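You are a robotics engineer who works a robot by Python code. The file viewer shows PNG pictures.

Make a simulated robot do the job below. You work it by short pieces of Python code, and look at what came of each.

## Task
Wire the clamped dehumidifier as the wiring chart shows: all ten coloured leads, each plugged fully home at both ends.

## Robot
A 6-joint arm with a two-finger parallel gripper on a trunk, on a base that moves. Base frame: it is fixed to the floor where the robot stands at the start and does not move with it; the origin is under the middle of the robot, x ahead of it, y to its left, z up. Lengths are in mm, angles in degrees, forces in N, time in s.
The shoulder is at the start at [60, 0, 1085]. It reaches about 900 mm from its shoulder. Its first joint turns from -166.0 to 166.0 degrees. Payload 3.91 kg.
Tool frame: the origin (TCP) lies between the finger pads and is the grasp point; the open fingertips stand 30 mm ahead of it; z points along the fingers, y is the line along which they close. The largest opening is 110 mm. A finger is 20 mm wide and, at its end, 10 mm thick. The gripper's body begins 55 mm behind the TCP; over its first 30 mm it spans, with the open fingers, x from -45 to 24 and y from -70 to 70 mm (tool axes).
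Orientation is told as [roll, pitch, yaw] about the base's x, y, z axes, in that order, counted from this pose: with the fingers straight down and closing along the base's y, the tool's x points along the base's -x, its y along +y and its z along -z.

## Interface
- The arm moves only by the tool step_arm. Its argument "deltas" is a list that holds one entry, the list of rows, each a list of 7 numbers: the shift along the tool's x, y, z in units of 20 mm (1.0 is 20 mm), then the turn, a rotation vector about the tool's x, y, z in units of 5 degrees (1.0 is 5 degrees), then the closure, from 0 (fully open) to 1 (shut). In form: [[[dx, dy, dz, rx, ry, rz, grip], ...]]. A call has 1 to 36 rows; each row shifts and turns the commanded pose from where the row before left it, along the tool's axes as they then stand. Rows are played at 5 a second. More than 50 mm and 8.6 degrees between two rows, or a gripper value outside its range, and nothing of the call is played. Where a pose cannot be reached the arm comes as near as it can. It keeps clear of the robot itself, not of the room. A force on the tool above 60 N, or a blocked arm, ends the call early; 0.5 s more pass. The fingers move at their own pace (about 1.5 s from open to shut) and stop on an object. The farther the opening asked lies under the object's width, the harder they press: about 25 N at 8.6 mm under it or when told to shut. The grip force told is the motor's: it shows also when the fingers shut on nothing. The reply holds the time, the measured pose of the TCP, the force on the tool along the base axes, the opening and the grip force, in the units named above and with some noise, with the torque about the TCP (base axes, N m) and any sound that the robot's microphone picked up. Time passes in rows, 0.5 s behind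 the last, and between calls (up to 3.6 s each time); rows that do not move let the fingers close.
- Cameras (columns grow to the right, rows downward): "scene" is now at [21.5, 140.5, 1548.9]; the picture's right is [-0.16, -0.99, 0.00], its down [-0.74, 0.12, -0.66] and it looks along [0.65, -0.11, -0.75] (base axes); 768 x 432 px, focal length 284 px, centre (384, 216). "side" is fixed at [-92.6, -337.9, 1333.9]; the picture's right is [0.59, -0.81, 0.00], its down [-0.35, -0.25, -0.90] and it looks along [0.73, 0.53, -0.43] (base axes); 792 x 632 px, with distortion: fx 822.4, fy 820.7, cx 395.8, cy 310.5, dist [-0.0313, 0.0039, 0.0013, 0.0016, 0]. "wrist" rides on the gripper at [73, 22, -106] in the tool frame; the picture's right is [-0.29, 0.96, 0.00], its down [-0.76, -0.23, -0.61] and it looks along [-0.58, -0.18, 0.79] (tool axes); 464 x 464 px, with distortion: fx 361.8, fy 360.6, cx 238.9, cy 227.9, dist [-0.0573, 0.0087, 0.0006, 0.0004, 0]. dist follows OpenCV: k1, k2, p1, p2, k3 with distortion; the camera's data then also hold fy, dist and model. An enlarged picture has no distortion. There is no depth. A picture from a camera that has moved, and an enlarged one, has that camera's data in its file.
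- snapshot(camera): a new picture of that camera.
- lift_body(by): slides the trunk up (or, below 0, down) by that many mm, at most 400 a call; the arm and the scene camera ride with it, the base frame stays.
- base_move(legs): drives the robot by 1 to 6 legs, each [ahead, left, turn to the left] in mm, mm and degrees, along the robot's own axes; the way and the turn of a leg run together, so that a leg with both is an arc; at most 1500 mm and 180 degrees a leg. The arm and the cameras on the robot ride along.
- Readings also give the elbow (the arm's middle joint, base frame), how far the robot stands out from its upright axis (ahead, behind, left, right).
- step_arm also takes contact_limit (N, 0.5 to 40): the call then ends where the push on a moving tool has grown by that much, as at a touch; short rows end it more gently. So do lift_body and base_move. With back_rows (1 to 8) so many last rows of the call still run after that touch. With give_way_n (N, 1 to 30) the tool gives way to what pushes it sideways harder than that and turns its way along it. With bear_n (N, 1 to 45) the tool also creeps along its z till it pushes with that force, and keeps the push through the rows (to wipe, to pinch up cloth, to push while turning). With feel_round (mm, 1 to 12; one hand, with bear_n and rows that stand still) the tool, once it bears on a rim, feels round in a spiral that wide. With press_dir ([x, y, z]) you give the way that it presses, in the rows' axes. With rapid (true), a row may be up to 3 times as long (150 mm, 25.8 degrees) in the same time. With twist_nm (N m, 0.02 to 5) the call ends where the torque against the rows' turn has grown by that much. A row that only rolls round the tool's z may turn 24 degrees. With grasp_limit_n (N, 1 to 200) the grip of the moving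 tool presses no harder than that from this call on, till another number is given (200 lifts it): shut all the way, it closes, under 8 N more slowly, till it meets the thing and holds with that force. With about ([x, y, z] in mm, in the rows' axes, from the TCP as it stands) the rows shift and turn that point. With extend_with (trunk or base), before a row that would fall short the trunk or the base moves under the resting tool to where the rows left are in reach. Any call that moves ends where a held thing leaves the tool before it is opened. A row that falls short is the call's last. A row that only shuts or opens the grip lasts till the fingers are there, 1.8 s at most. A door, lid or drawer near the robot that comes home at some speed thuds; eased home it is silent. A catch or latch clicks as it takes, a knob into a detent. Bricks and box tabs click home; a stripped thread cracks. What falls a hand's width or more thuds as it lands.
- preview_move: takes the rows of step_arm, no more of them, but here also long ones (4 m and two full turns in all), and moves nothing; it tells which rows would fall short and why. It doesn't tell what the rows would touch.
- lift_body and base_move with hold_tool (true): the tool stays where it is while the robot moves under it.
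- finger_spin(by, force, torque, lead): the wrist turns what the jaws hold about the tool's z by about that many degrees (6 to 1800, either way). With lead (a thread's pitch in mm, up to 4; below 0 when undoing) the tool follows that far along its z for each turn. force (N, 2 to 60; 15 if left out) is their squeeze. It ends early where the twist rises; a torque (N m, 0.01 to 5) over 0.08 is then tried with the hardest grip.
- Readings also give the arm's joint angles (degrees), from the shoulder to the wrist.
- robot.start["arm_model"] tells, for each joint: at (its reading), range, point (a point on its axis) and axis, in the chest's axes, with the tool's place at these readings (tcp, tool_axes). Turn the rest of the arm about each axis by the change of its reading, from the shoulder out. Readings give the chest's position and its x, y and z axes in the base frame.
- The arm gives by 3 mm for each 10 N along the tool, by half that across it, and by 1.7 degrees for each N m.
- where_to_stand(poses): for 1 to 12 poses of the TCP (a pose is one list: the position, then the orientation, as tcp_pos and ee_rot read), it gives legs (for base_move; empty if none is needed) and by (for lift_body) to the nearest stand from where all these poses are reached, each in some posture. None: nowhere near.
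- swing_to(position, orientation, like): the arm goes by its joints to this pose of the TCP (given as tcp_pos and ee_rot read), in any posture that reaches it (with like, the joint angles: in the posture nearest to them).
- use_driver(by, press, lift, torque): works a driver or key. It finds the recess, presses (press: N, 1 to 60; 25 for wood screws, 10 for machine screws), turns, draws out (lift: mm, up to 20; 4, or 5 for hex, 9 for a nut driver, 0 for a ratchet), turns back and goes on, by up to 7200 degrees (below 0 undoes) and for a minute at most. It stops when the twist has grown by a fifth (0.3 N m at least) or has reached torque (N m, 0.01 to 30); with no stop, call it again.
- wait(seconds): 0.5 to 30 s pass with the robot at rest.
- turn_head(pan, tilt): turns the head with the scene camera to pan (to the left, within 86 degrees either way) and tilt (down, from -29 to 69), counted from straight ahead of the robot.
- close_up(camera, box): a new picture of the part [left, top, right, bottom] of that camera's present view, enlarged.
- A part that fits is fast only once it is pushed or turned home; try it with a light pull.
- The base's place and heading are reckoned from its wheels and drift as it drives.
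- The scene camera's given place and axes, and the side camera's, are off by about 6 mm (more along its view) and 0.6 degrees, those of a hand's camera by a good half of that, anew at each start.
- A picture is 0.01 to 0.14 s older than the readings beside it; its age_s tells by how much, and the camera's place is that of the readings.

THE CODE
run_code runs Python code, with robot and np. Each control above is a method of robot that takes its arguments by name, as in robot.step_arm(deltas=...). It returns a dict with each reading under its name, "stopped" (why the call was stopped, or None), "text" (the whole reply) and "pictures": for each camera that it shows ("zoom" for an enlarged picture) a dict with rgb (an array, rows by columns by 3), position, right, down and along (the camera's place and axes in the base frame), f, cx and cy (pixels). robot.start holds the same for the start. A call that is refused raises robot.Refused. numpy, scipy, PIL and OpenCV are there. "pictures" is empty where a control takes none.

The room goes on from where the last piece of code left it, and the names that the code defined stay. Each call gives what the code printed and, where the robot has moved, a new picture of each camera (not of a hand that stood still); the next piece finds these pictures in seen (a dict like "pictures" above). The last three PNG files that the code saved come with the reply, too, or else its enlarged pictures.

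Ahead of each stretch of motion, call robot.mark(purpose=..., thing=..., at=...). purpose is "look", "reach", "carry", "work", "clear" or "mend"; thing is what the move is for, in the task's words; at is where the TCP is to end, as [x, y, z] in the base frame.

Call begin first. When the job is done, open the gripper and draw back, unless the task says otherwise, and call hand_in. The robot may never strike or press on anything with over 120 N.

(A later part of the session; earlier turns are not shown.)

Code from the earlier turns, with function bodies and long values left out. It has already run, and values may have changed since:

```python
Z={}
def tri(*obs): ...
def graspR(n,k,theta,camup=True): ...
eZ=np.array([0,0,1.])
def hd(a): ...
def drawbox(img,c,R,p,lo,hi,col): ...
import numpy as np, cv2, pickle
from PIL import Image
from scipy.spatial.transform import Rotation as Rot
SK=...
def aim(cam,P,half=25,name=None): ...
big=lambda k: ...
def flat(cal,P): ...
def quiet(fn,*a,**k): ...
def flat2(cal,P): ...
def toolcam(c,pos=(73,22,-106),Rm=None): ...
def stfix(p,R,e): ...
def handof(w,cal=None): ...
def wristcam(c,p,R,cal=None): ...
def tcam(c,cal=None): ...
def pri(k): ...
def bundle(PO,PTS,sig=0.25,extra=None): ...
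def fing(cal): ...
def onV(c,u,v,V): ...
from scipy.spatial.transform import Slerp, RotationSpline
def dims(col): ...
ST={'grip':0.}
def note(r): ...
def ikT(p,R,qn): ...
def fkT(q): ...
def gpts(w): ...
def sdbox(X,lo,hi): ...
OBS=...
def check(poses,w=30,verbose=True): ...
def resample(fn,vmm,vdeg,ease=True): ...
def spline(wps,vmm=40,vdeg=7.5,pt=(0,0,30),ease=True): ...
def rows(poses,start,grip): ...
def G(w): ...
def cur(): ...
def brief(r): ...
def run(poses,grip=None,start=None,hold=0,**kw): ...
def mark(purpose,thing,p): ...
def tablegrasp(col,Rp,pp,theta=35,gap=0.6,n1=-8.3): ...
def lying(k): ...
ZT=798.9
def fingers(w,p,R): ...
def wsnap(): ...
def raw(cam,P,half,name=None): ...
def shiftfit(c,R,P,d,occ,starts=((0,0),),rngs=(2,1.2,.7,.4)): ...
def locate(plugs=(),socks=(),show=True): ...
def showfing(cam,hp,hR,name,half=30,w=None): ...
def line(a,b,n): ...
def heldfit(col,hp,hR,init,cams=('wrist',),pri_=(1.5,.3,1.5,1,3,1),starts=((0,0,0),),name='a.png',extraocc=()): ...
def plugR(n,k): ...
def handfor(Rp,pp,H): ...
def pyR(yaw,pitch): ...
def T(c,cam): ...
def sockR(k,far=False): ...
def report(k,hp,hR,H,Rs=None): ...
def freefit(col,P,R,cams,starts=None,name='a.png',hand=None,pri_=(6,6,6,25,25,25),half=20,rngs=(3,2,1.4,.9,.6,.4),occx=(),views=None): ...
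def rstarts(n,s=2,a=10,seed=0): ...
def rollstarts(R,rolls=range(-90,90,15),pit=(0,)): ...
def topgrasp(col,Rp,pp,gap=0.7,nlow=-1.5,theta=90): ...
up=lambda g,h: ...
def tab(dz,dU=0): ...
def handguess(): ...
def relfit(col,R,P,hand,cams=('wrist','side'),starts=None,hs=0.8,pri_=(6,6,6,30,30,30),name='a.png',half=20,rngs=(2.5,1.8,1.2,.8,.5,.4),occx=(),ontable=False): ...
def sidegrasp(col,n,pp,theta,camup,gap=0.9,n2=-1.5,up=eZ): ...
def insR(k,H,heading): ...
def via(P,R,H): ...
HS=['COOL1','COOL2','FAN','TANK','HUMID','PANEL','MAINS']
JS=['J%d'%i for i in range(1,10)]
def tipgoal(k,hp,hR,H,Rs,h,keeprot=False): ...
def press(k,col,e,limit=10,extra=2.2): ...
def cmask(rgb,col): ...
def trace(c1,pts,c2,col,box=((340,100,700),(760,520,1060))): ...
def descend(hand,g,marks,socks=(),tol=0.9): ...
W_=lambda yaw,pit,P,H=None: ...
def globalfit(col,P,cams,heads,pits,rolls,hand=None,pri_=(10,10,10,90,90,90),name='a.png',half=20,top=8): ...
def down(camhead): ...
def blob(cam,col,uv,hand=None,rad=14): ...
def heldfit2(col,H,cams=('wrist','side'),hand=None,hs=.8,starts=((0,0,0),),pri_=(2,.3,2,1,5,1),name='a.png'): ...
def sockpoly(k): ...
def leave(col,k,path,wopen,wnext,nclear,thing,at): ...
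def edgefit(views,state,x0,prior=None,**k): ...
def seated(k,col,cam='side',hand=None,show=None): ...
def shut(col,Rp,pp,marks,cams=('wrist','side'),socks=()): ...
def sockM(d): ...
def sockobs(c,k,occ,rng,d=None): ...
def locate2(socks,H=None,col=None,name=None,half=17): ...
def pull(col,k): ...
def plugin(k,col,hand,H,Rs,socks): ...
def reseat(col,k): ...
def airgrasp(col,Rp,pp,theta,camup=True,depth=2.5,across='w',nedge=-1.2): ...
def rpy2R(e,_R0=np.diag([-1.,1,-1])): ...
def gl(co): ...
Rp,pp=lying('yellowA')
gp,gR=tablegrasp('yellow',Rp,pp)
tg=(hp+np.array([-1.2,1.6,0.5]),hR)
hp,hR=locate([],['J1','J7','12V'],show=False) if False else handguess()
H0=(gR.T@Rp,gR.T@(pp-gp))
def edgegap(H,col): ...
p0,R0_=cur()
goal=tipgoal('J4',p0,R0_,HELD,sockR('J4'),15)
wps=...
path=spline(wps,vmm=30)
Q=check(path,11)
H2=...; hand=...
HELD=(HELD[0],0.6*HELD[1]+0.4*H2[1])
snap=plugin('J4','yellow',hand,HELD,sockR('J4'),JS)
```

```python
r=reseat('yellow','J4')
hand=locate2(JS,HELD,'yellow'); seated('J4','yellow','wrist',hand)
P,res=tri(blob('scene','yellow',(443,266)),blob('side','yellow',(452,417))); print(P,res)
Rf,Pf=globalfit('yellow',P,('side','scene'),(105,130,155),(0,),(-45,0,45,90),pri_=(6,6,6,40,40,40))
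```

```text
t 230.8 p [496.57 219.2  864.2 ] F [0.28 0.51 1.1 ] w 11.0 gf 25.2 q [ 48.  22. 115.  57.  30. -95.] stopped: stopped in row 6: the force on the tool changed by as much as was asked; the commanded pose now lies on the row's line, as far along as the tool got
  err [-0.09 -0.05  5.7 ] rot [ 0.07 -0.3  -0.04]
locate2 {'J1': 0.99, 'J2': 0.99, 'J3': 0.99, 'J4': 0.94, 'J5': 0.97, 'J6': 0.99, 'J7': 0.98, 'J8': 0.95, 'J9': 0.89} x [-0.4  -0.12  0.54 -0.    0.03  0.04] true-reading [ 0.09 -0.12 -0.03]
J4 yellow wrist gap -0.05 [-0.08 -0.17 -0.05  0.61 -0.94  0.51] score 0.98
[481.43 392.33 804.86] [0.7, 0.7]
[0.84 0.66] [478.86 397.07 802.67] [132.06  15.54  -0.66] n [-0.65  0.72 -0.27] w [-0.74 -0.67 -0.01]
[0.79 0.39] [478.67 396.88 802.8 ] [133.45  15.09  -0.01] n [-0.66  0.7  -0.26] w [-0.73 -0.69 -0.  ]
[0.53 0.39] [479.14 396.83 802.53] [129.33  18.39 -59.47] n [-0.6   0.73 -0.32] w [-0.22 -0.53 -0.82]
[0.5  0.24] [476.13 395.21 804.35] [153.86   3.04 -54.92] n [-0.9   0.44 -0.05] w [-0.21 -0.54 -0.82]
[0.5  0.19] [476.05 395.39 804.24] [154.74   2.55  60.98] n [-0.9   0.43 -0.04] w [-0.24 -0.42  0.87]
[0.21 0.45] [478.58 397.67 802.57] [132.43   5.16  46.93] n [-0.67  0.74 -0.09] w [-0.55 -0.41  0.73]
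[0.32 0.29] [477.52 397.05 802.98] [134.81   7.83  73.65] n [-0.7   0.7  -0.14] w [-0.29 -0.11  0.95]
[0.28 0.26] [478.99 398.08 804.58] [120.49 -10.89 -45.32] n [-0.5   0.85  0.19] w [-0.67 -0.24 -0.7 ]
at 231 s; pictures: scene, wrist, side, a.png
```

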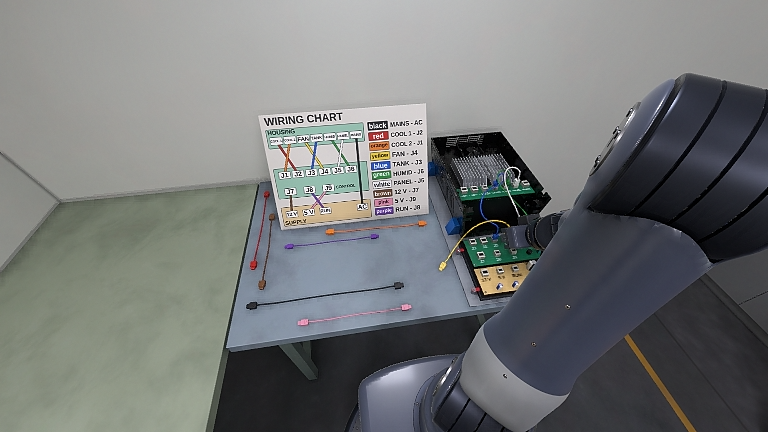

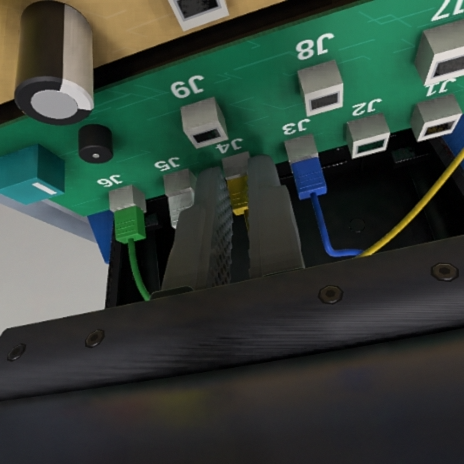

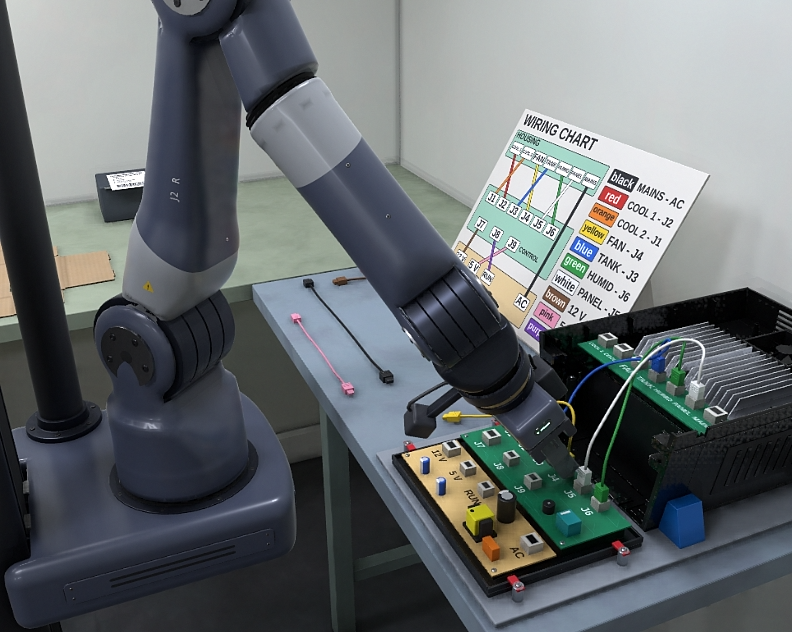

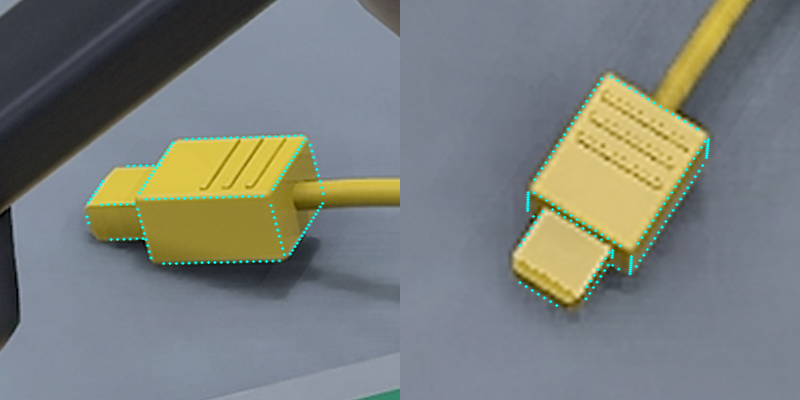

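```python
Rf,Pf=freefit('yellow',Pf,Rf,('side','scene'),rngs=(1,.7,.5,.4),name=None)
def clear1(p,R,w,skip=('table',)):
    P,N=gpts(w); X=P[:,:3]@R.T+p; o={}
    for k,f in OBS.items():
        if k in skip: continue
        d=f(X)-P[:,3]; j=d.argmin()
        if d[j]<25: o[k]=(round(float(d[j]),1),str(N[j]))
    return o
def flatgrasp(col,Rp,pp,elev,dyaw=0,gap=.7,nedge=-1.3,across='w'):
    """tool elev degrees below the horizontal, lowest finger corner gap over the table, finger end nedge behind the plug's face"""
    n=Rp[:,0]; yaw=np.degrees(np.arctan2(n[1],n[0]))+dyaw; pit=np.degrees(np.arcsin(-n[2]))
    n2=pyR(yaw,pit)[:,0]; k2=pyR(yaw,pit)[:,2]; R=graspR(hd(yaw),eZ,elev); th=np.radians(elev-pit)
    ks=7.55 if dims(col)[1]>13 else 6.35
    ctr=pp-n*7; p2=ctr+n2*7
    # lowest corner c=p2+n1*n2+k1*k2, z fixed
    n1=-8.
    for _ in range(20):
        k1=(ZT+gap-p2[2]-n1*n2[2])/k2[2]; n1=nedge-min((ks-k1)*np.tan(th),20*np.sin(th))
    return p2+n1*n2+k1*k2-R@np.array([-10,0,30.]),R,(n1,k1),(R.T@pyR(yaw,pit),None)
for dy in (0,-8,-15):
    for el in (55,60,65,70,75):
        p,R,nk,_=flatgrasp('yellow',Rf,Pf,el,dy); q=ikT(p,R,np.array([0,30,110,0,70,0.]))
        print(dy,el,np.round(nk,1),np.round(q),clear1(p,R,20))
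```

```text
free plug at [478.87 397.08 802.66] ypr [132.08  15.57  -0.6 ] score [0.84 0.62] others []
0 55 [-11.8  -6.5] [22. 40. 95. 15. 78. 18.] {'housing': (11.7, 'wrist'), 'wallL': (-30.9, 'wrist'), 'boards': (17.5, 'finger'), 'plate': (5.0, 'tip'), 'clamps': (1.9, 'finger'), 'block': (11.5, 'conn')}
0 60 [-14.6  -7.3] [21. 37. 97. 13. 74. 19.] {'housing': (21.0, 'wrist'), 'wallL': (-24.7, 'wrist'), 'boards': (19.0, 'finger'), 'plate': (3.8, 'tip'), 'clamps': (1.3, 'finger'), 'block': (17.1, 'conn')}
0 65 [-16.5  -7.8] [ 20.  34. 100.  12.  69.  21.] {'wallL': (-16.4, 'wrist'), 'boards': (21.0, 'finger'), 'plate': (3.5, 'tip'), 'clamps': (1.6, 'finger'), 'block': (23.5, 'conn')}
0 70 [-17.6  -8.1] [ 18.  32. 103.  11.  64.  22.] {'wallL': (-7.2, 'wrist'), 'boards': (22.4, 'finger'), 'plate': (3.6, 'tip'), 'clamps': (2.9, 'finger')}
0 75 [-18.5  -8.3] [ 17.  29. 106.   9.  59.  24.] {'wallL': (3.4, 'wrist'), 'boards': (23.5, 'finger'), 'plate': (3.7, 'tip'), 'clamps': (4.2, 'finger')}
-8 55 [-11.8  -6.5] [24. 39. 96. 18. 76. 22.] {'housing': (16.1, 'body'), 'wallL': (-23.8, 'wrist'), 'boards': (17.6, 'finger'), 'plate': (6.1, 'tip'), 'clamps': (2.7, 'finger'), 'block': (16.2, 'body')}
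-8 60 [-14.6  -7.3] [23. 36. 99. 16. 72. 23.] {'housing': (22.1, 'body'), 'wallL': (-19.7, 'wrist'), 'boards': (19.0, 'finger'), 'plate': (4.6, 'tip'), 'clamps': (2.1, 'finger'), 'block': (21.3, 'body')}
-8 65 [-16.5  -7.8] [ 21.  34. 101.  15.  67.  25.] {'wallL': (-12.1, 'wrist'), 'boards': (21.1, 'finger'), 'plate': (4.1, 'tip'), 'clamps': (2.3, 'finger')}
-8 70 [-17.6  -8.1] [ 20.  31. 104.  13.  62.  27.] {'wallL': (-3.9, 'wrist'), 'boards': (23.3, 'finger'), 'plate': (4.1, 'tip'), 'clamps': (3.6, 'finger')}
-8 75 [-18.5  -8.3] [ 18.  29. 107.  11.  57.  30.] {'wallL': (-0.2, 'conn'), 'boards': (24.4, 'finger'), 'plate': (4.2, 'tip'), 'clamps': (5.0, 'finger')}
-15 55 [-11.8  -6.5] [26. 38. 98. 21. 74. 25.] {'housing': (13.5, 'body'), 'wallL': (-14.7, 'wrist'), 'boards': (18.1, 'finger'), 'plate': (7.4, 'tip'), 'clamps': (4.0, 'finger'), 'block': (16.2, 'body')}
-15 60 [-14.6  -7.3] [ 24.  35. 100.  19.  70.  27.] {'housing': (17.7, 'body'), 'wallL': (-12.4, 'wrist'), 'boards': (19.6, 'finger'), 'plate': (5.7, 'tip'), 'clamps': (3.3, 'finger'), 'block': (21.2, 'body')}
-15 65 [-16.5  -7.8] [ 23.  33. 103.  17.  65.  29.] {'housing': (24.2, 'body'), 'wallL': (-6.8, 'wrist'), 'boards': (21.8, 'finger'), 'plate': (5.0, 'tip'), 'clamps': (3.5, 'finger')}
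-15 70 [-17.6  -8.1] [ 21.  30. 105.  15.  61.  32.] {'wallL': (0.5, 'wrist'), 'boards': (24.5, 'finger'), 'plate': (4.9, 'tip'), 'clamps': (4.8, 'finger')}
-15 75 [-18.5  -8.3] [ 19.  28. 108.  12.  56.  35.] {'wallL': (7.1, 'conn'), 'plate': (5.0, 'tip'), 'clamps': (6.3, 'finger')}
at 231 s; pictures: 1151_zoom.png, 1153_zoom.png
```

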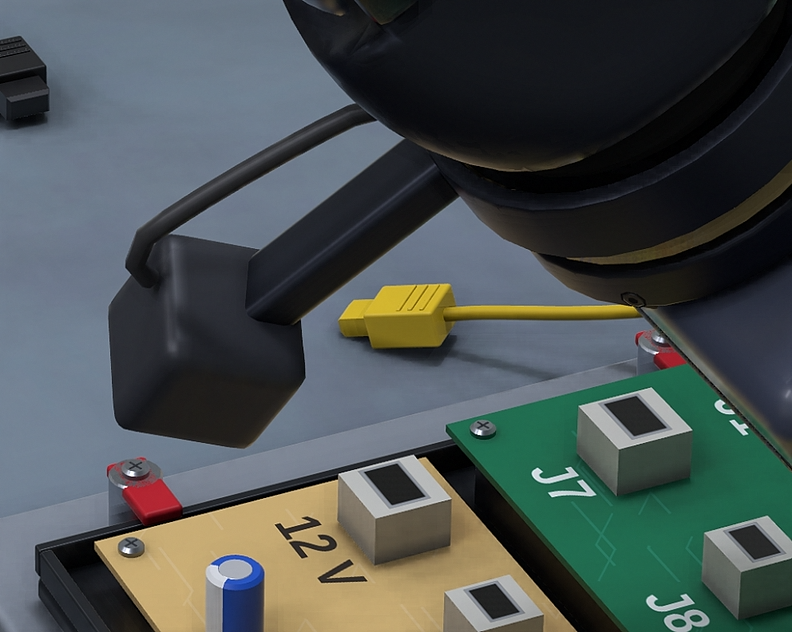

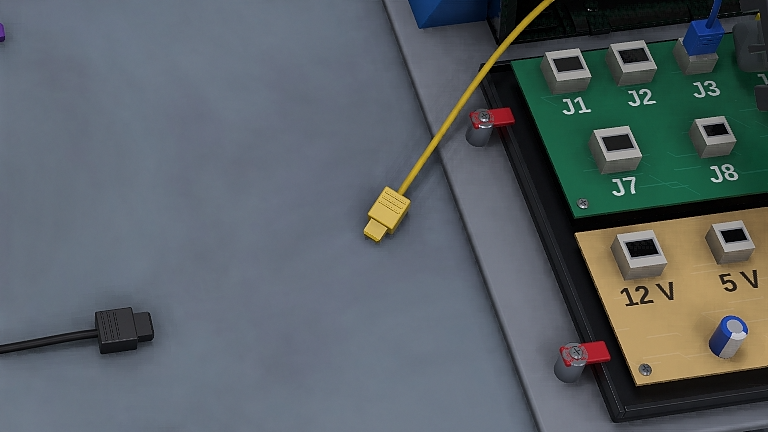

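```python
ims=[]
for cam in ('side','scene'):
    c=tcam(raw(cam,np.array([550,335,880.]),75)); im=(255*(c['rgb']/255.)**.5).astype(np.uint8)
    drawbox(im,c,np.eye(3),np.zeros(3),(545,330,806),(700,338,927),(0,255,0))
    Image.fromarray(cv2.resize(im,None,fx=1.4,fy=1.4)).save(cam+'.png'); Z['wall'+cam]=c
```

```text
at 231 s; pictures: side.png, scene.png
```

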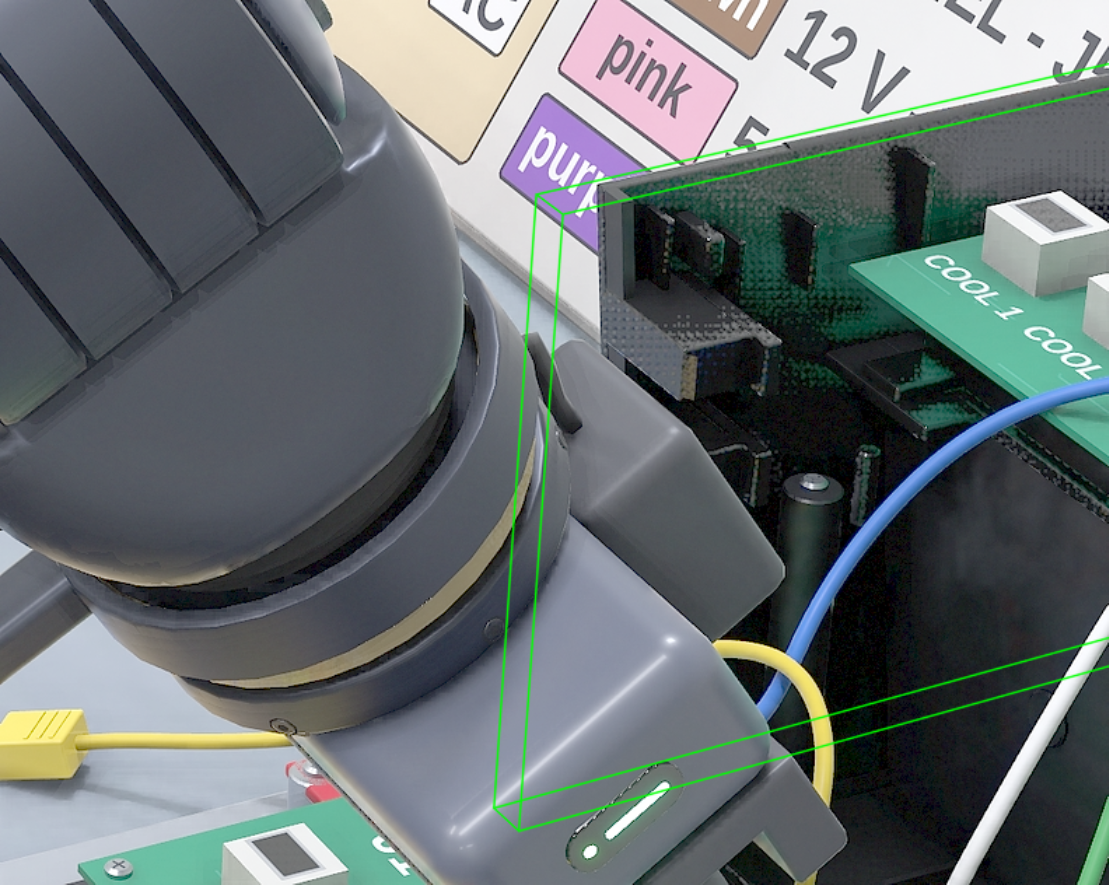

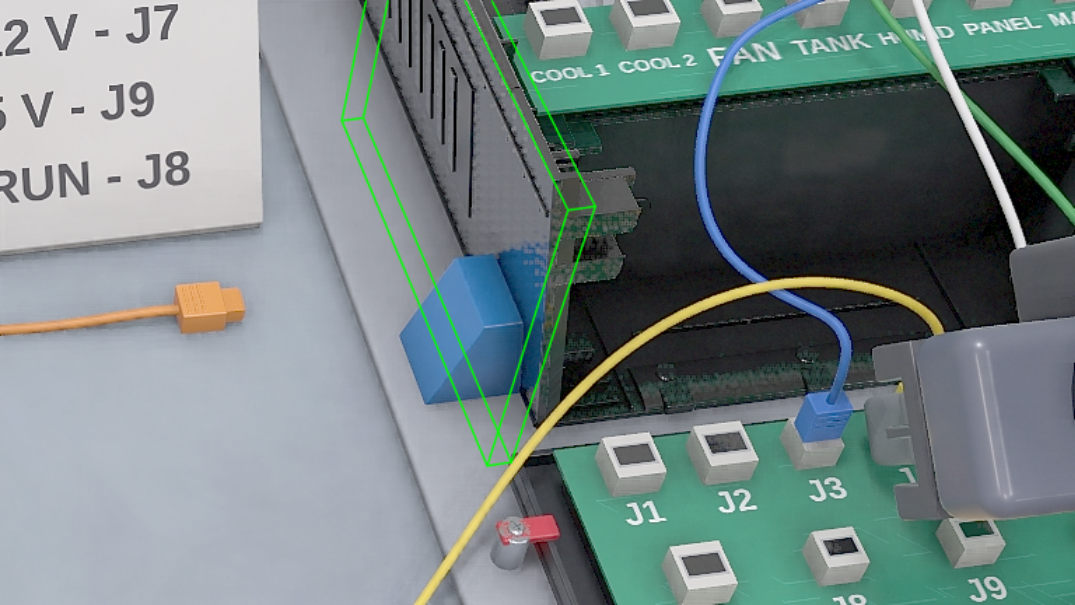

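```python
print(tri((Z['wallside'],598/1.4,184/1.4),(Z['wallscene'],553/1.4,181/1.4)))
OBS['wallL']=lambda X:sdbox(X,(552,329,799),(870,338,927))
for dy,el in ((-8,72),(-8,75),(-12,72),(-12,75)):
    p,R,nk,_=flatgrasp('yellow',Rf,Pf,el,dy); print(dy,el,clear1(p,R,20))
gp,gR,nk,(HR,_)=flatgrasp('yellow',Rf,Pf,75,-10)
p0,R0_=cur()
pre=(gp-22*gR[:,2]+[-2,0,2],gR)
a=(p0-24*R0_[:,2]+[0,0,8],R0_)
S=Slerp([0,1],Rot.from_matrix([R0_,gR]))
print(np.degrees(Rot.from_matrix(gR@R0_.T).as_rotvec()))
path=line((p0,R0_),a,2)+spline([a,(a[0]+[-22,6,20],R0_),(np.array([445,290,925.]),S(.35).as_matrix()),(np.array([468,375,905.]),S(.85).as_matrix()),pre],vmm=36)
check(path,20)
# the insertion that follows
H=(HR,gR.T@(Pf-gp)); print(H, np.degrees(np.arccos(HR[2,0])))
p,R=tipgoal('FAN',p0,R0_,H,sockR('FAN'),-7.3); print(p,ikT(p,R,ST['q']),clear1(p,R,16))
```

```text
(array([556.9 , 337.61, 926.27]), [0.2, 0.2])
-8 72 {'wallL': (3.7, 'conn'), 'boards': (23.7, 'finger'), 'plate': (4.1, 'tip'), 'clamps': (4.2, 'finger')}
-8 75 {'wallL': (6.8, 'conn'), 'boards': (24.4, 'finger'), 'plate': (4.2, 'tip'), 'clamps': (5.0, 'finger')}
-12 72 {'wallL': (7.2, 'wrist'), 'boards': (24.4, 'finger'), 'plate': (4.6, 'tip'), 'clamps': (4.8, 'finger')}
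-12 75 {'wallL': (10.8, 'conn'), 'plate': (4.6, 'tip'), 'clamps': (5.7, 'finger')}
[ 25.05  44.89 -52.15]
15 rows; q end [ 19.  26. 105.  10.  61.  32.] margin 32 max dq [ 5.  6.  2. 11.  4. 18.] J6 [32. 63.] {'table': (24.0, 'tip', 14), 'wallL': (10.5, 'conn', 14), 'boards': (20.5, 'tip', 0), 'caps': (31.6, 'finger', 0), 'plate': (16.9, 'tip', 14), 'clamps': (10.3, 'tip', 14)}
(array([[ 0.86,  0.  ,  0.51],
       [-0.  , -1.  ,  0.  ],
       [ 0.51, -0.  , -0.86]]), array([10.09, -1.17, 32.22])) 59.427891590240165
[603.55 253.06 944.21] [  37.57   21.04  113.49  102.89   32.22 -126.19] {'housing': (11.3, 'tip')}
at 231 s; pictures: none, as the robot has not moved
```

```python
OBS['wallL']=lambda X:sdbox(X,(556,329,799),(870,338,927))
gp,gR,nk,(HR,_)=flatgrasp('yellow',Rf,Pf,72,-10)
pre=(gp-22*gR[:,2]+[-2,0,2],gR)
S=Slerp([0,1],Rot.from_matrix([R0_,gR]))
path=line((p0,R0_),a,2)+spline([a,(a[0]+[-22,6,20],R0_),(np.array([442,290,928.]),S(.3).as_matrix()),(np.array([462,378,905.]),S(.85).as_matrix()),pre],vmm=34)
check(path,20)
r=leave('yellow','J4',path,16,21,4,'yellow lead, free plug',gp)
hand=handguess()
Rf2,Pf2,hp,hR=relfit('yellow',Rf,Pf,hand,cams=('wrist','side'),starts=rstarts(3,1.5,5),hs=1.5)
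```

```text
16 rows; q end [ 20.  27. 104.  12.  64.  30.] margin 32 max dq [ 5.  7.  3. 10.  4. 18.] J6 [32. 65.] {'table': (23.6, 'tip', 15), 'wallL': (11.5, 'conn', 15), 'boards': (20.5, 'tip', 0), 'caps': (31.6, 'finger', 0), 'plate': (16.5, 'tip', 15), 'clamps': (9.9, 'tip', 15)}
t 232.9 p [459.05 226.06 913.9 ] F [-0.05 -0.5  -0.4 ] w 16.0 gf 0.0 q [ 53.  12. 118.  47.  39. -86.] stopped: None
  err [-0.65 -0.37  1.15] rot [-0.05 -0.09  0.1 ]
t 235.7 p [491.23 376.95 854.2 ] F [ 0.59  1.16 -0.2 ] w 20.9 gf 0.1 q [ 20.  27. 104.  12.  64.  30.] stopped: None
  err [-0.42  1.24  0.05] rot [-0.15  0.24  0.11]
plug [478.16 395.81 803.56] ypr [132.01  15.92  -0.41] hand shift [-0.99 -1.74 -0.06] score [0.93 0.84] [1.76, 1.76, 1.28]
at 236 s; pictures: scene, wrist, side, a.png
```

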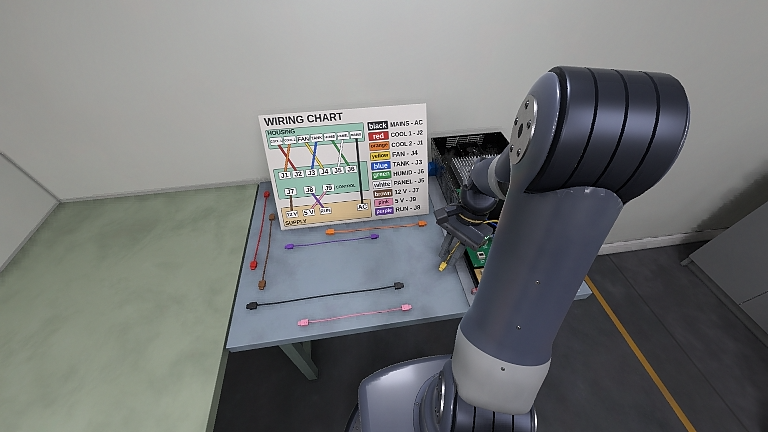

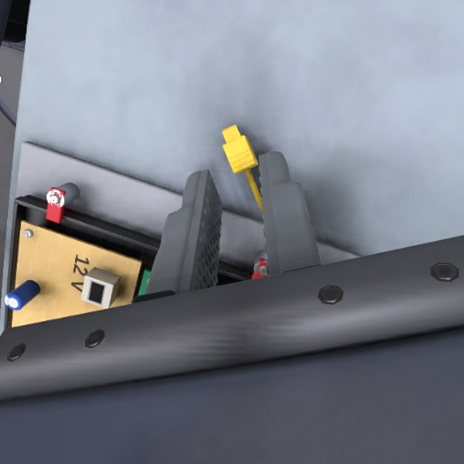

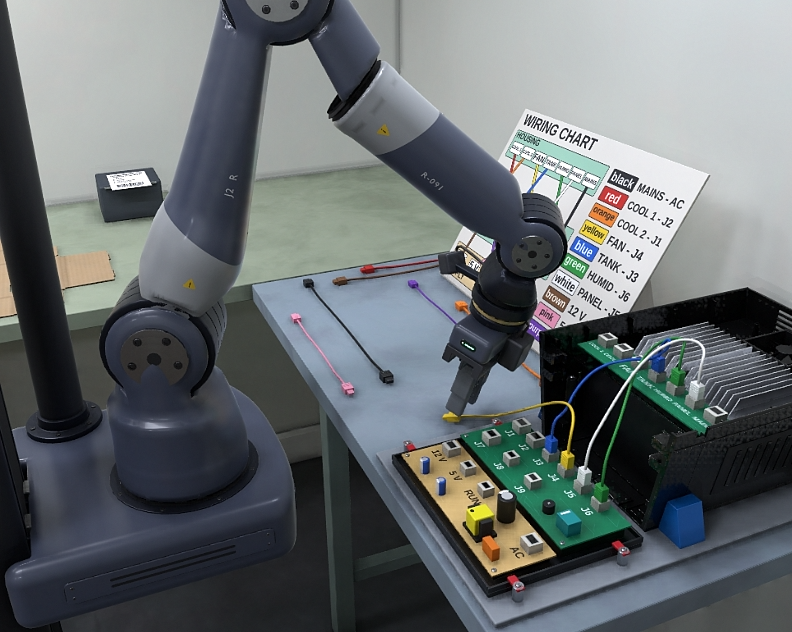

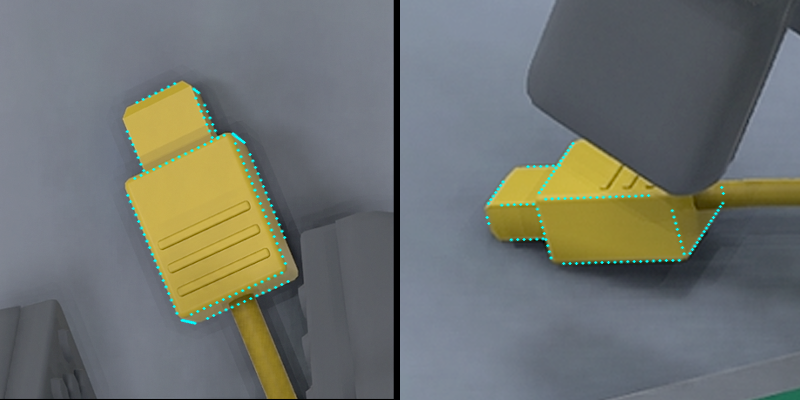

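```python
Rf2,Pf2,hp,hR=relfit('yellow',Rf,Pf,hand,cams=('wrist','side'),hs=1.5,ontable=True,pri_=(1,1,1,3,3,3),name=None)
print(hp-ST['p'])
showfing('side',hp,hR,'b.png')
gp,gR,nk,(HR,_)=flatgrasp('yellow',Rf2,Pf2,72,-10,gap=.8,nedge=-1.6)
print(gp-hp, gR.T@(gp-hp))
```

```text
plug [478.93 397.24 802.52] ypr [132.02  15.86  -0.47] hand shift [-0.22 -0.3  -1.04] score [0.93 0.83] []
[ 1.08 -0.58 -2.01]
[ -2.1    5.05 -20.86] [-1.31  0.89 21.51]
at 236 s; pictures: b.png
```

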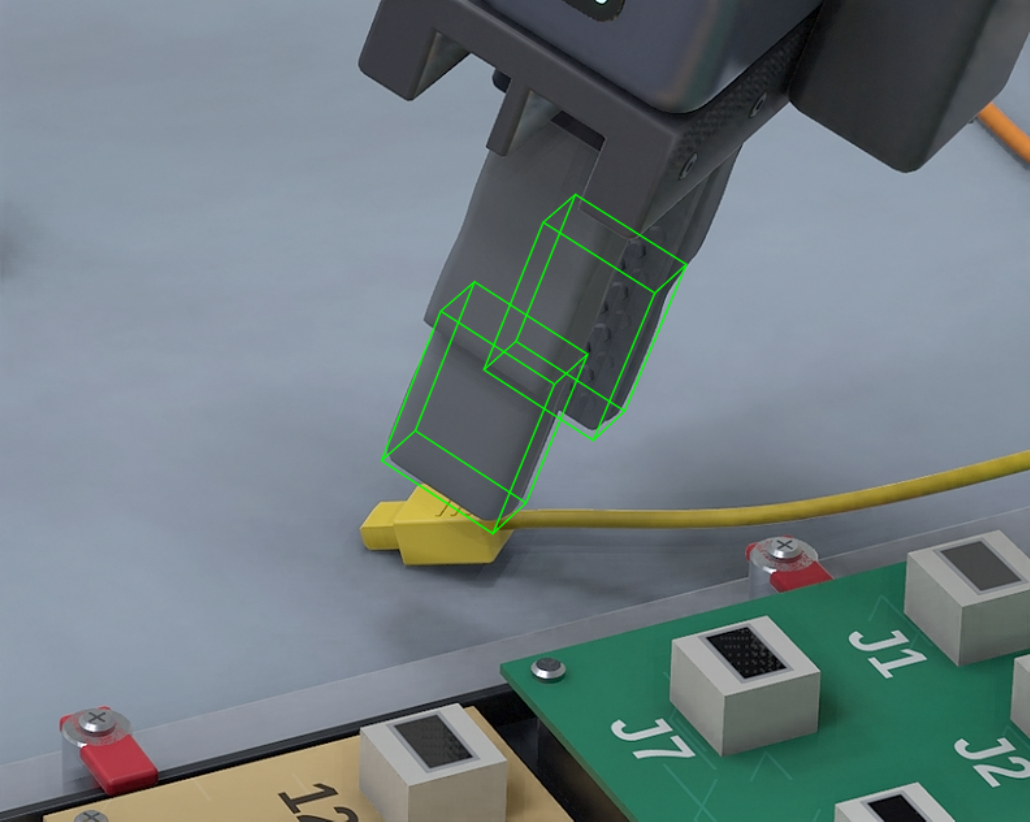

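```python
gp,gR,nk,(HR,_)=flatgrasp('yellow',Rf2,Pf2,72,-10,gap=.5,nedge=-1.6)
a=(gp-10*gR[:,2],gR); b=(gp+[0,0,2],gR)
r=run(line((hp,hR),a,3)+line(a,b,2)+line(b,(gp,gR),3),start=(hp,hR),contact_limit=2.5)
Rf3,Pf3,hp,hR=relfit('yellow',Rf2,Pf2,handguess(),cams=('wrist','side'),hs=1.5,ontable=True,pri_=(1,1,1,5,5,5))
print('off',hp-gp,gR.T@(hp-gp),'plug in tool',hR.T@(Pf3-hp))
```

```text
t 237.6 p [489.15 381.64 833.8 ] F [-0.21 -0.24  0.1 ] w 20.9 gf 0.1 q [ 20.  30. 105.  13.  61.  30.] stopped: None
  err [-1.1   0.29  2.78] rot [ 0.22  0.02 -0.35]
plug [478.92 397.4  802.4 ] ypr [132.32  18.84   0.02] hand shift [ 0.02 -0.38  0.12] score [0.93] []
off [-0.37 -0.28  2.13] [ 0.62 -0.46 -2.04] plug in tool [ 9.09 -0.71 35.34]
at 238 s; pictures: scene, wrist, side, a.png
```

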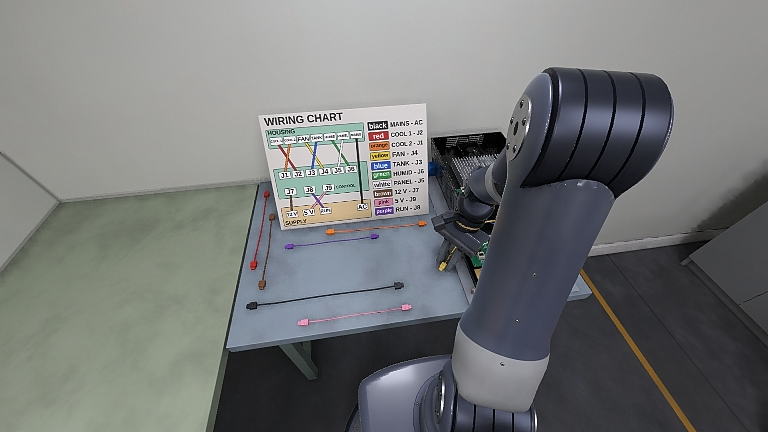

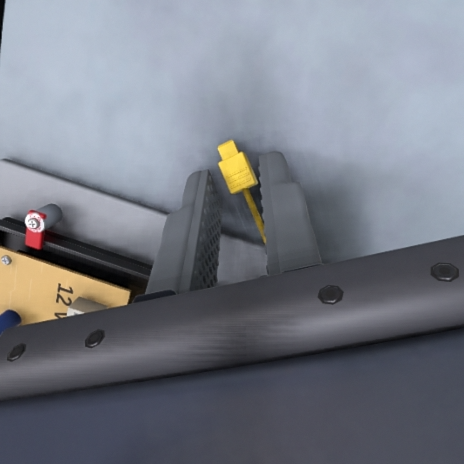

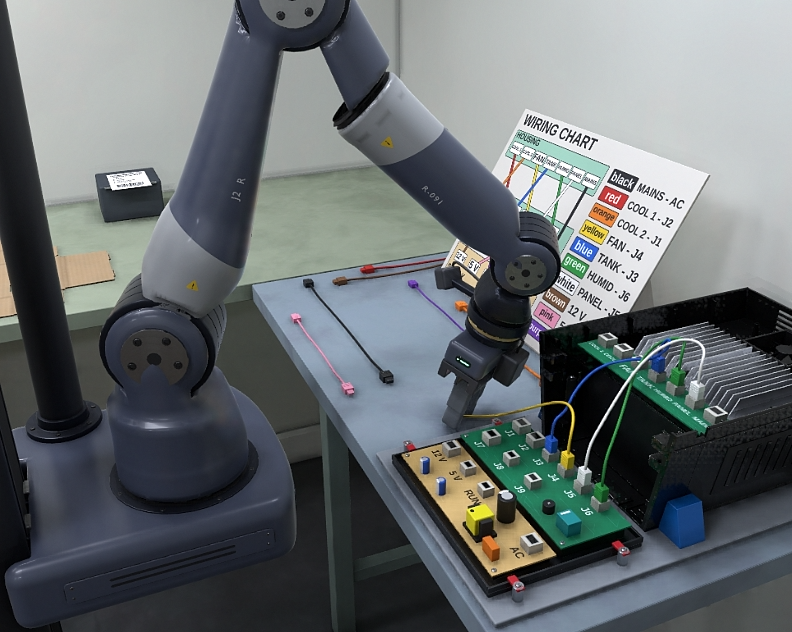

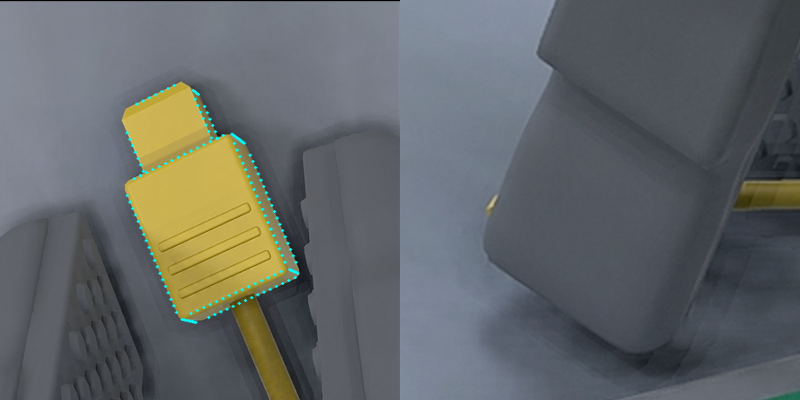

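```python
tg=(hp+np.array([0.2,0.4,-1.6]),hR)
r=run([tg]*5,[G(21),1,1,1,1],start=(hp,hR))
H0=(HR,gR.T@(Pf2-gp)); H0[1][1]=0
hand=handguess()
HELD=heldfit2('yellow',H0,hand=hand,hs=1.,pri_=(1.5,.3,1,1,5,1),starts=((0,0,0),(1.5,0,0),(-1.5,0,0),(0,1.5,0)))
edgegap(HELD,'yellow')
```

```text
t 238.9 p [490.03 380.54 833.1 ] F [-0.43 -0.25 -0.3 ] w 10.7 gf 25.1 q [ 20.  30. 105.  13.  60.  30.] stopped: None
  err [-0.05 -0.93  1.55] rot [ 0.01  0.04 -0.11]
held [ 9.67  0.27 33.74] theta 54.5 x [ 0.3  -0.27 -0.53  0.08  1.68 -0.7   0.05  0.09  0.17] score [0.97 0.23] [1.2, 1.2, 1.2]
finger end stands 1.9 behind the plug face
at 239 s; pictures: scene, wrist, side, a.png
```

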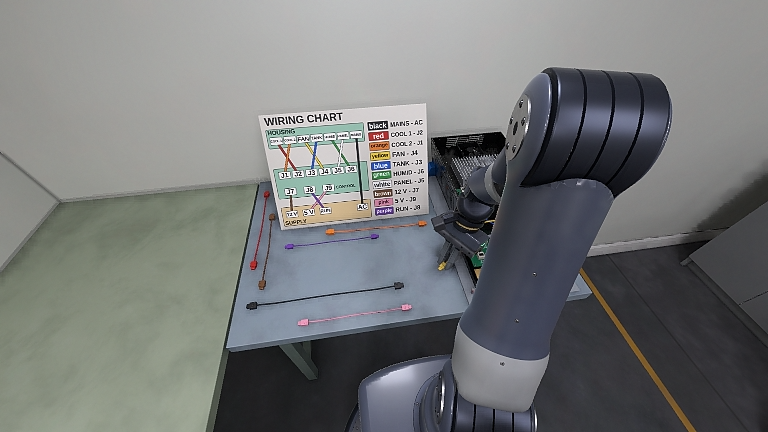

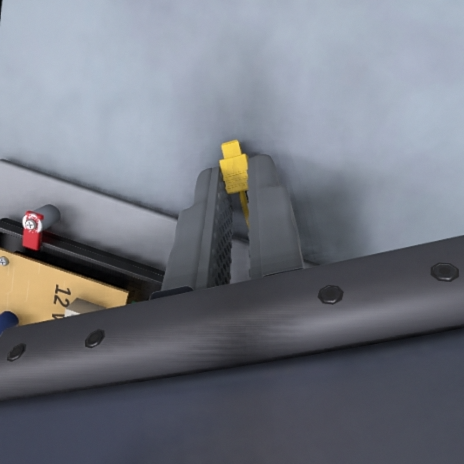

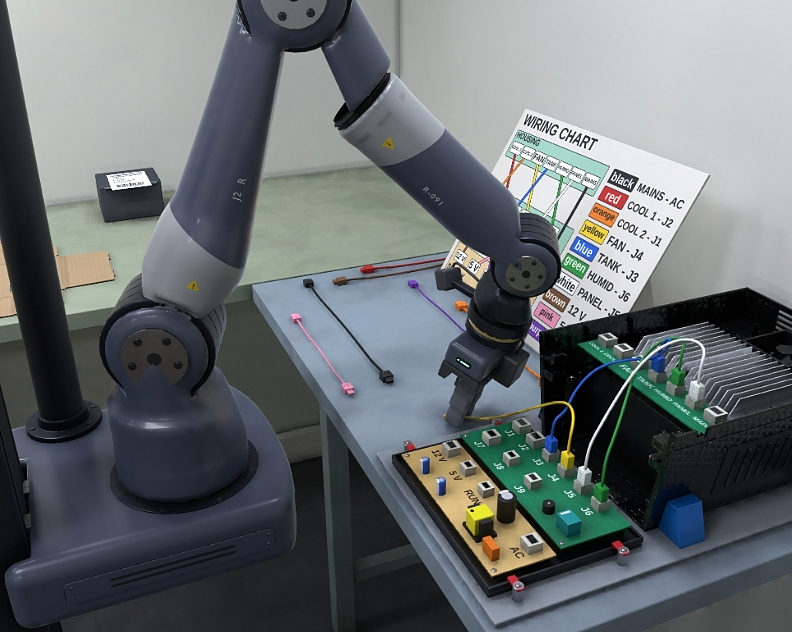

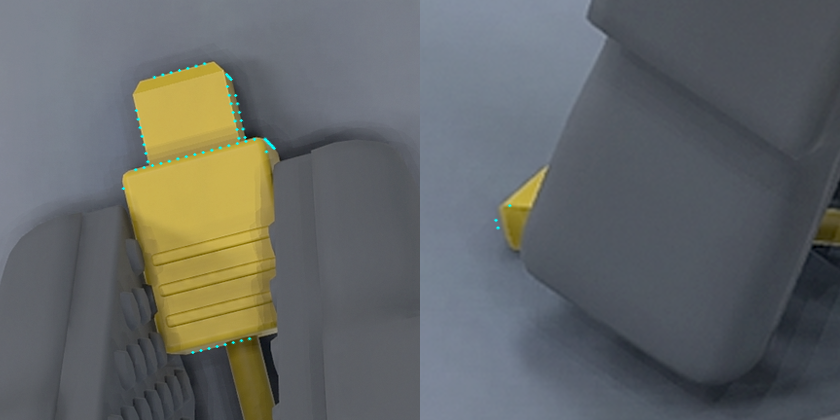

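```python
p0,R0_=cur()
goal=tipgoal('FAN',p0,R0_,HELD,sockR('FAN'),14)
wps=[(p0,R0_),W_(123,22,[474,396,830]),W_(140,52,[485,355,915]),W_(168,80,[556,292,966]),W_(178.5,90,[612,256,960]),goal]
path=spline(wps,vmm=30)
Q=check(path,11)
print([round(np.linalg.norm(p+R@(HELD[1]-HELD[0][:,0]*14.5)-SK['J4']-[0,0,14.5])) for p,R in path])
if Q is not None:
    mark('carry','yellow plug to FAN',goal[0])
    r=run(path,1.0,hold=1)
    hand=locate2(HS,HELD,'yellow',name='b.png')
    H2=heldfit2('yellow',HELD,hand=hand,hs=.3,pri_=(1,.3,1,1,3,1))
    report('FAN',*hand,H2)
```

```text
17 rows; q end [  37.   17.  110.   82.   29. -104.] margin 36 max dq [ 5.  6.  3. 23.  6. 29.] J6 [24. 61.] {'table': (11.6, 'tip', 0), 'housing': (33.1, 'tip', 16), 'wallL': (13.0, 'conn', 0), 'boards': (28.1, 'finger', 0), 'plate': (8.2, 'tip', 0), 'clamps': (12.9, 'tip', 0)}
[173, 170, 166, 162, 158, 155, 152, 151, 152, 153, 154, 154, 152, 153, 158, 156, 153]
t 242.7 p [604.84 251.63 967.3 ] F [ 0.43  0.25 -0.1 ] w 10.7 gf 24.6 q [  37.   17.  110.   82.   29. -105.] stopped: None
  err [ 0.54 -0.28 -0.61] rot [-0.11 -0.25  0.06]
locate2 {'COOL1': 0.96, 'COOL2': 0.94, 'FAN': 0.49, 'TANK': 0.82, 'HUMID': 0.8, 'PANEL': 0.8, 'MAINS': 0.99} x [-1.28  0.04 -1.13 -0.01  0.02  0.07] true-reading [-1.53  0.18 -1.07]
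held [ 9.42  0.13 34.83] theta 55.0 x [ 0.43  0.14 -1.04 -0.12 -0.54 -0.47 -0.09  0.14  0.06] score [0.96 0.9 ] []
tip-socket [ 0.07 -0.33 11.95] rot [0.23 0.38 0.19]
at 243 s; pictures: scene, wrist, side, b.png, a.png
```

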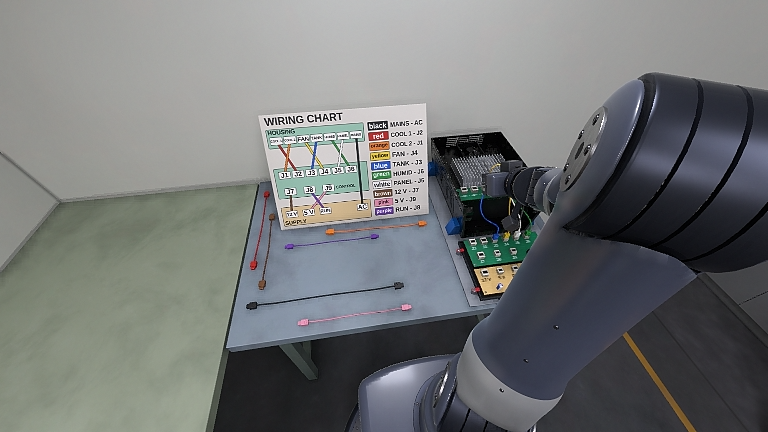

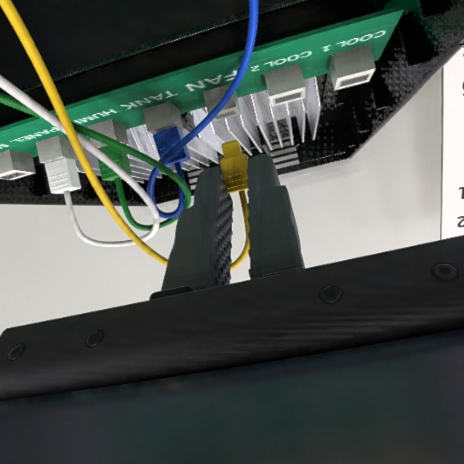

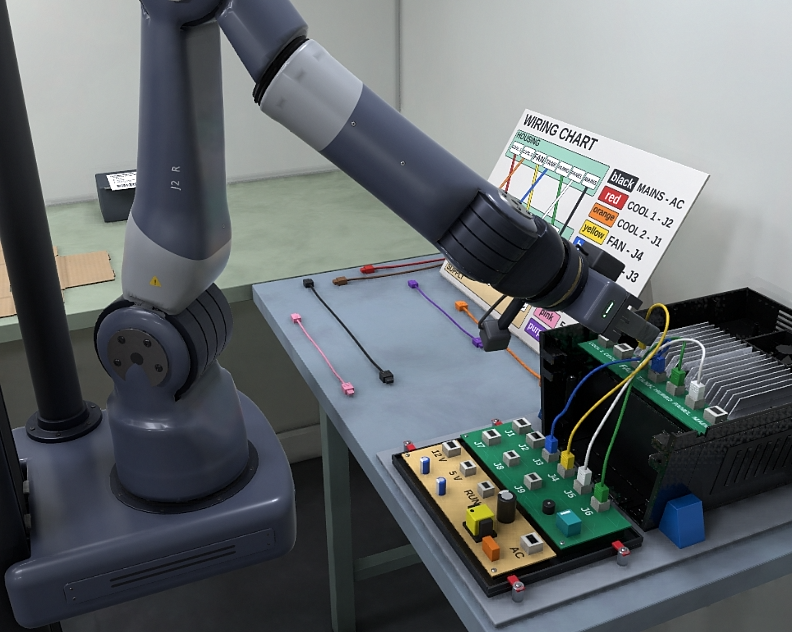

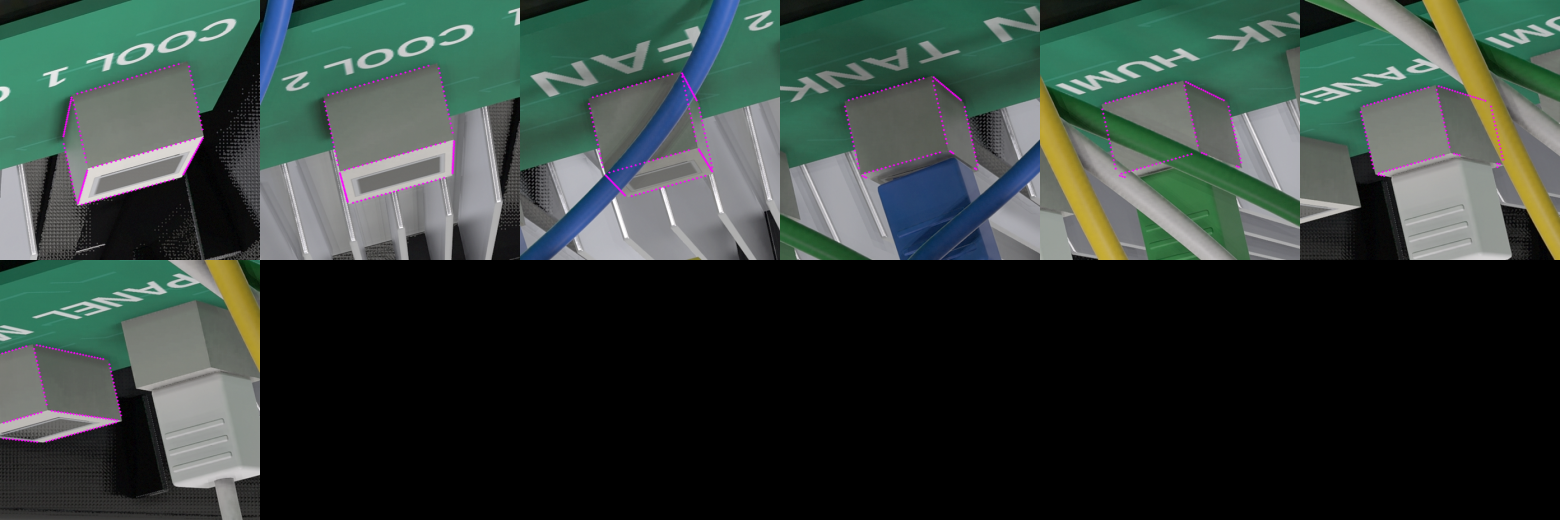

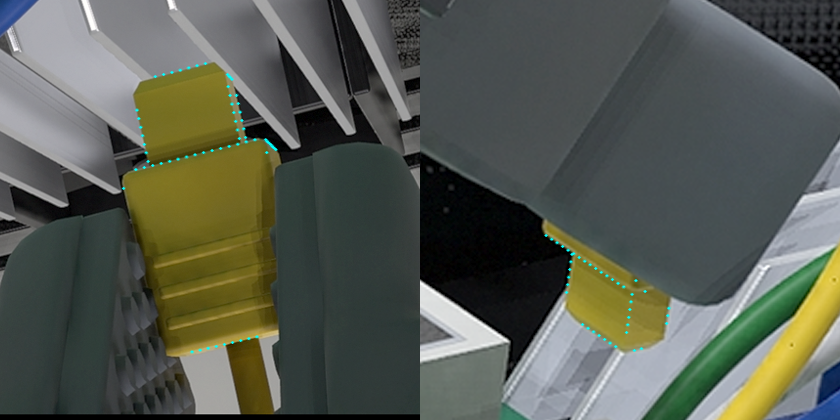

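```python
HELD=H2
cw=wristcam(wsnap(),*hand); cs=tcam(raw('side',SK['FAN']+[-10,-5,10],60))
trace(cw,[(253,20),(245,70),(225,103),(200,127),(175,148),(157,170)],cs,'blue')
Image.fromarray(cs['rgb']).save('a.png')
```

```text
(253, 20) []
(245, 70) []
(225, 103) []
(200, 127) []
(175, 148) []
(157, 170) []
at 243 s; pictures: a.png
```

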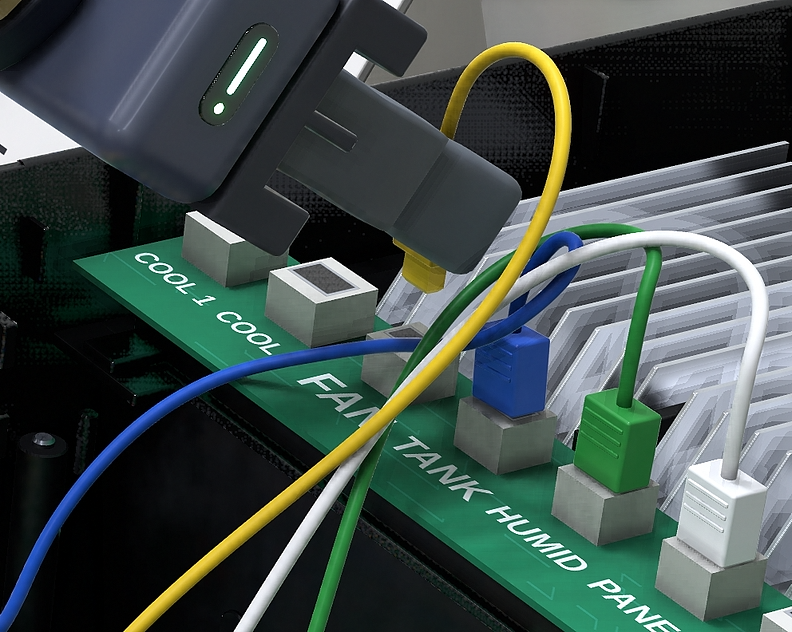

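```python
trace(cs,[(200,385),(280,360),(340,350),(400,345),(490,336),(530,312),(560,272),(565,238)],cw,'blue',box=((540,180,860),(680,330,1000)))
trace(cs,[(410,375),(455,305),(495,268),(600,230)],cw,'green',box=((540,150,860),(680,330,1000)))
```

```text
(200, 385) [[592, 271, 907]]
(280, 360) [[581, 237, 933], [604, 262, 914]]
(340, 350) [[593, 235, 933], [609, 253, 920]]
(400, 345) [[609, 236, 929]]
(490, 336) [[613, 218, 939], [621, 226, 933]]
(530, 312) [[618, 213, 946], [628, 224, 938]]
(560, 272) [[622, 212, 953], [632, 222, 947]]
(565, 238) [[629, 219, 956]]
(410, 375) [[589, 212, 940], [593, 215, 937], [598, 221, 934]]
(455, 305) [[597, 211, 953], [612, 227, 942]]
(495, 268) [[605, 210, 959], [621, 228, 947]]
(600, 230) [[631, 213, 960], [633, 215, 958]]
at 243 s; pictures: none, as the robot has not moved
```

```python
snap=plugin('FAN','yellow',hand,HELD,sockR('FAN'),HS); print(snap)
Image.fromarray(raw('side',SK['FAN']+[0,-5,8],30)['rgb']).save('b.png')
```

```text
tip-socket [ 0.07 -0.33 11.95] rot [0.23 0.38 0.19]
t 243.7 p [603.37 252.74 957.4 ] F [ 0.15 -0.26 -0.7 ] w 10.7 gf 25.1 q [  37.   18.  111.   87.   28. -110.] stopped: None
  err [0.37 0.38 0.68] rot [ 0.19 -0.02  0.05]
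locate2 {'COOL1': 0.96, 'COOL2': 0.88, 'FAN': 0.5, 'TANK': 0.89, 'HUMID': 0.83, 'PANEL': 0.69, 'MAINS': 0.98} x [0.05 0.68 0.08 0.03 0.02 0.15] true-reading [ 0.12  0.5  -0.31]
tip-socket [0.48 1.07 2.95] rot [0.2  0.03 0.17]
t 248.3 p [602.97 252.04 947.  ] F [0.49 1.92 1.1 ] w 10.7 gf 24.9 q [  37.   20.  111.   92.   29. -116.] stopped: stopped in row 19: the force on the tool changed by as much as was asked; the commanded pose now lies on the row's line, as far along as the tool got heard: snap
  err [-0.02  0.15  5.35] rot [ 0.11 -0.6   0.26]
t 249.8 p [603.18 252.27 947.3 ] F [ 1.73 -0.37  0.3 ] w 10.7 gf 25.1 q [  37.   20.  111.   91.   29. -114.] stopped: stopped in row 5: the force on the tool changed by as much as was asked; the commanded pose now lies on the row's line, as far along as the tool got
  err [ 0.21  0.24 -4.03] rot [ 0.11  0.3  -0.44]
pull: moved [0.21 0.24 0.3 ]
locate2 {'COOL1': 0.97, 'COOL2': 0.96, 'FAN': 0.69, 'TANK': 0.88, 'HUMID': 0.85, 'PANEL': 0.61, 'MAINS': 0.98} x [-0.76 -0.01  0.1  -0.    0.17  0.08] true-reading [ 0.15 -0.4  -0.78]
tip-socket [ 0.41 -0.31 -7.55] rot [ 0.33 -0.15 -0.07]
FAN yellow wrist gap -0.05 [ 0.   -0.29 -0.05 -0.6   0.15  0.07] score 0.93
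True
at 250 s; pictures: scene, wrist, side, a.png, b.png
```

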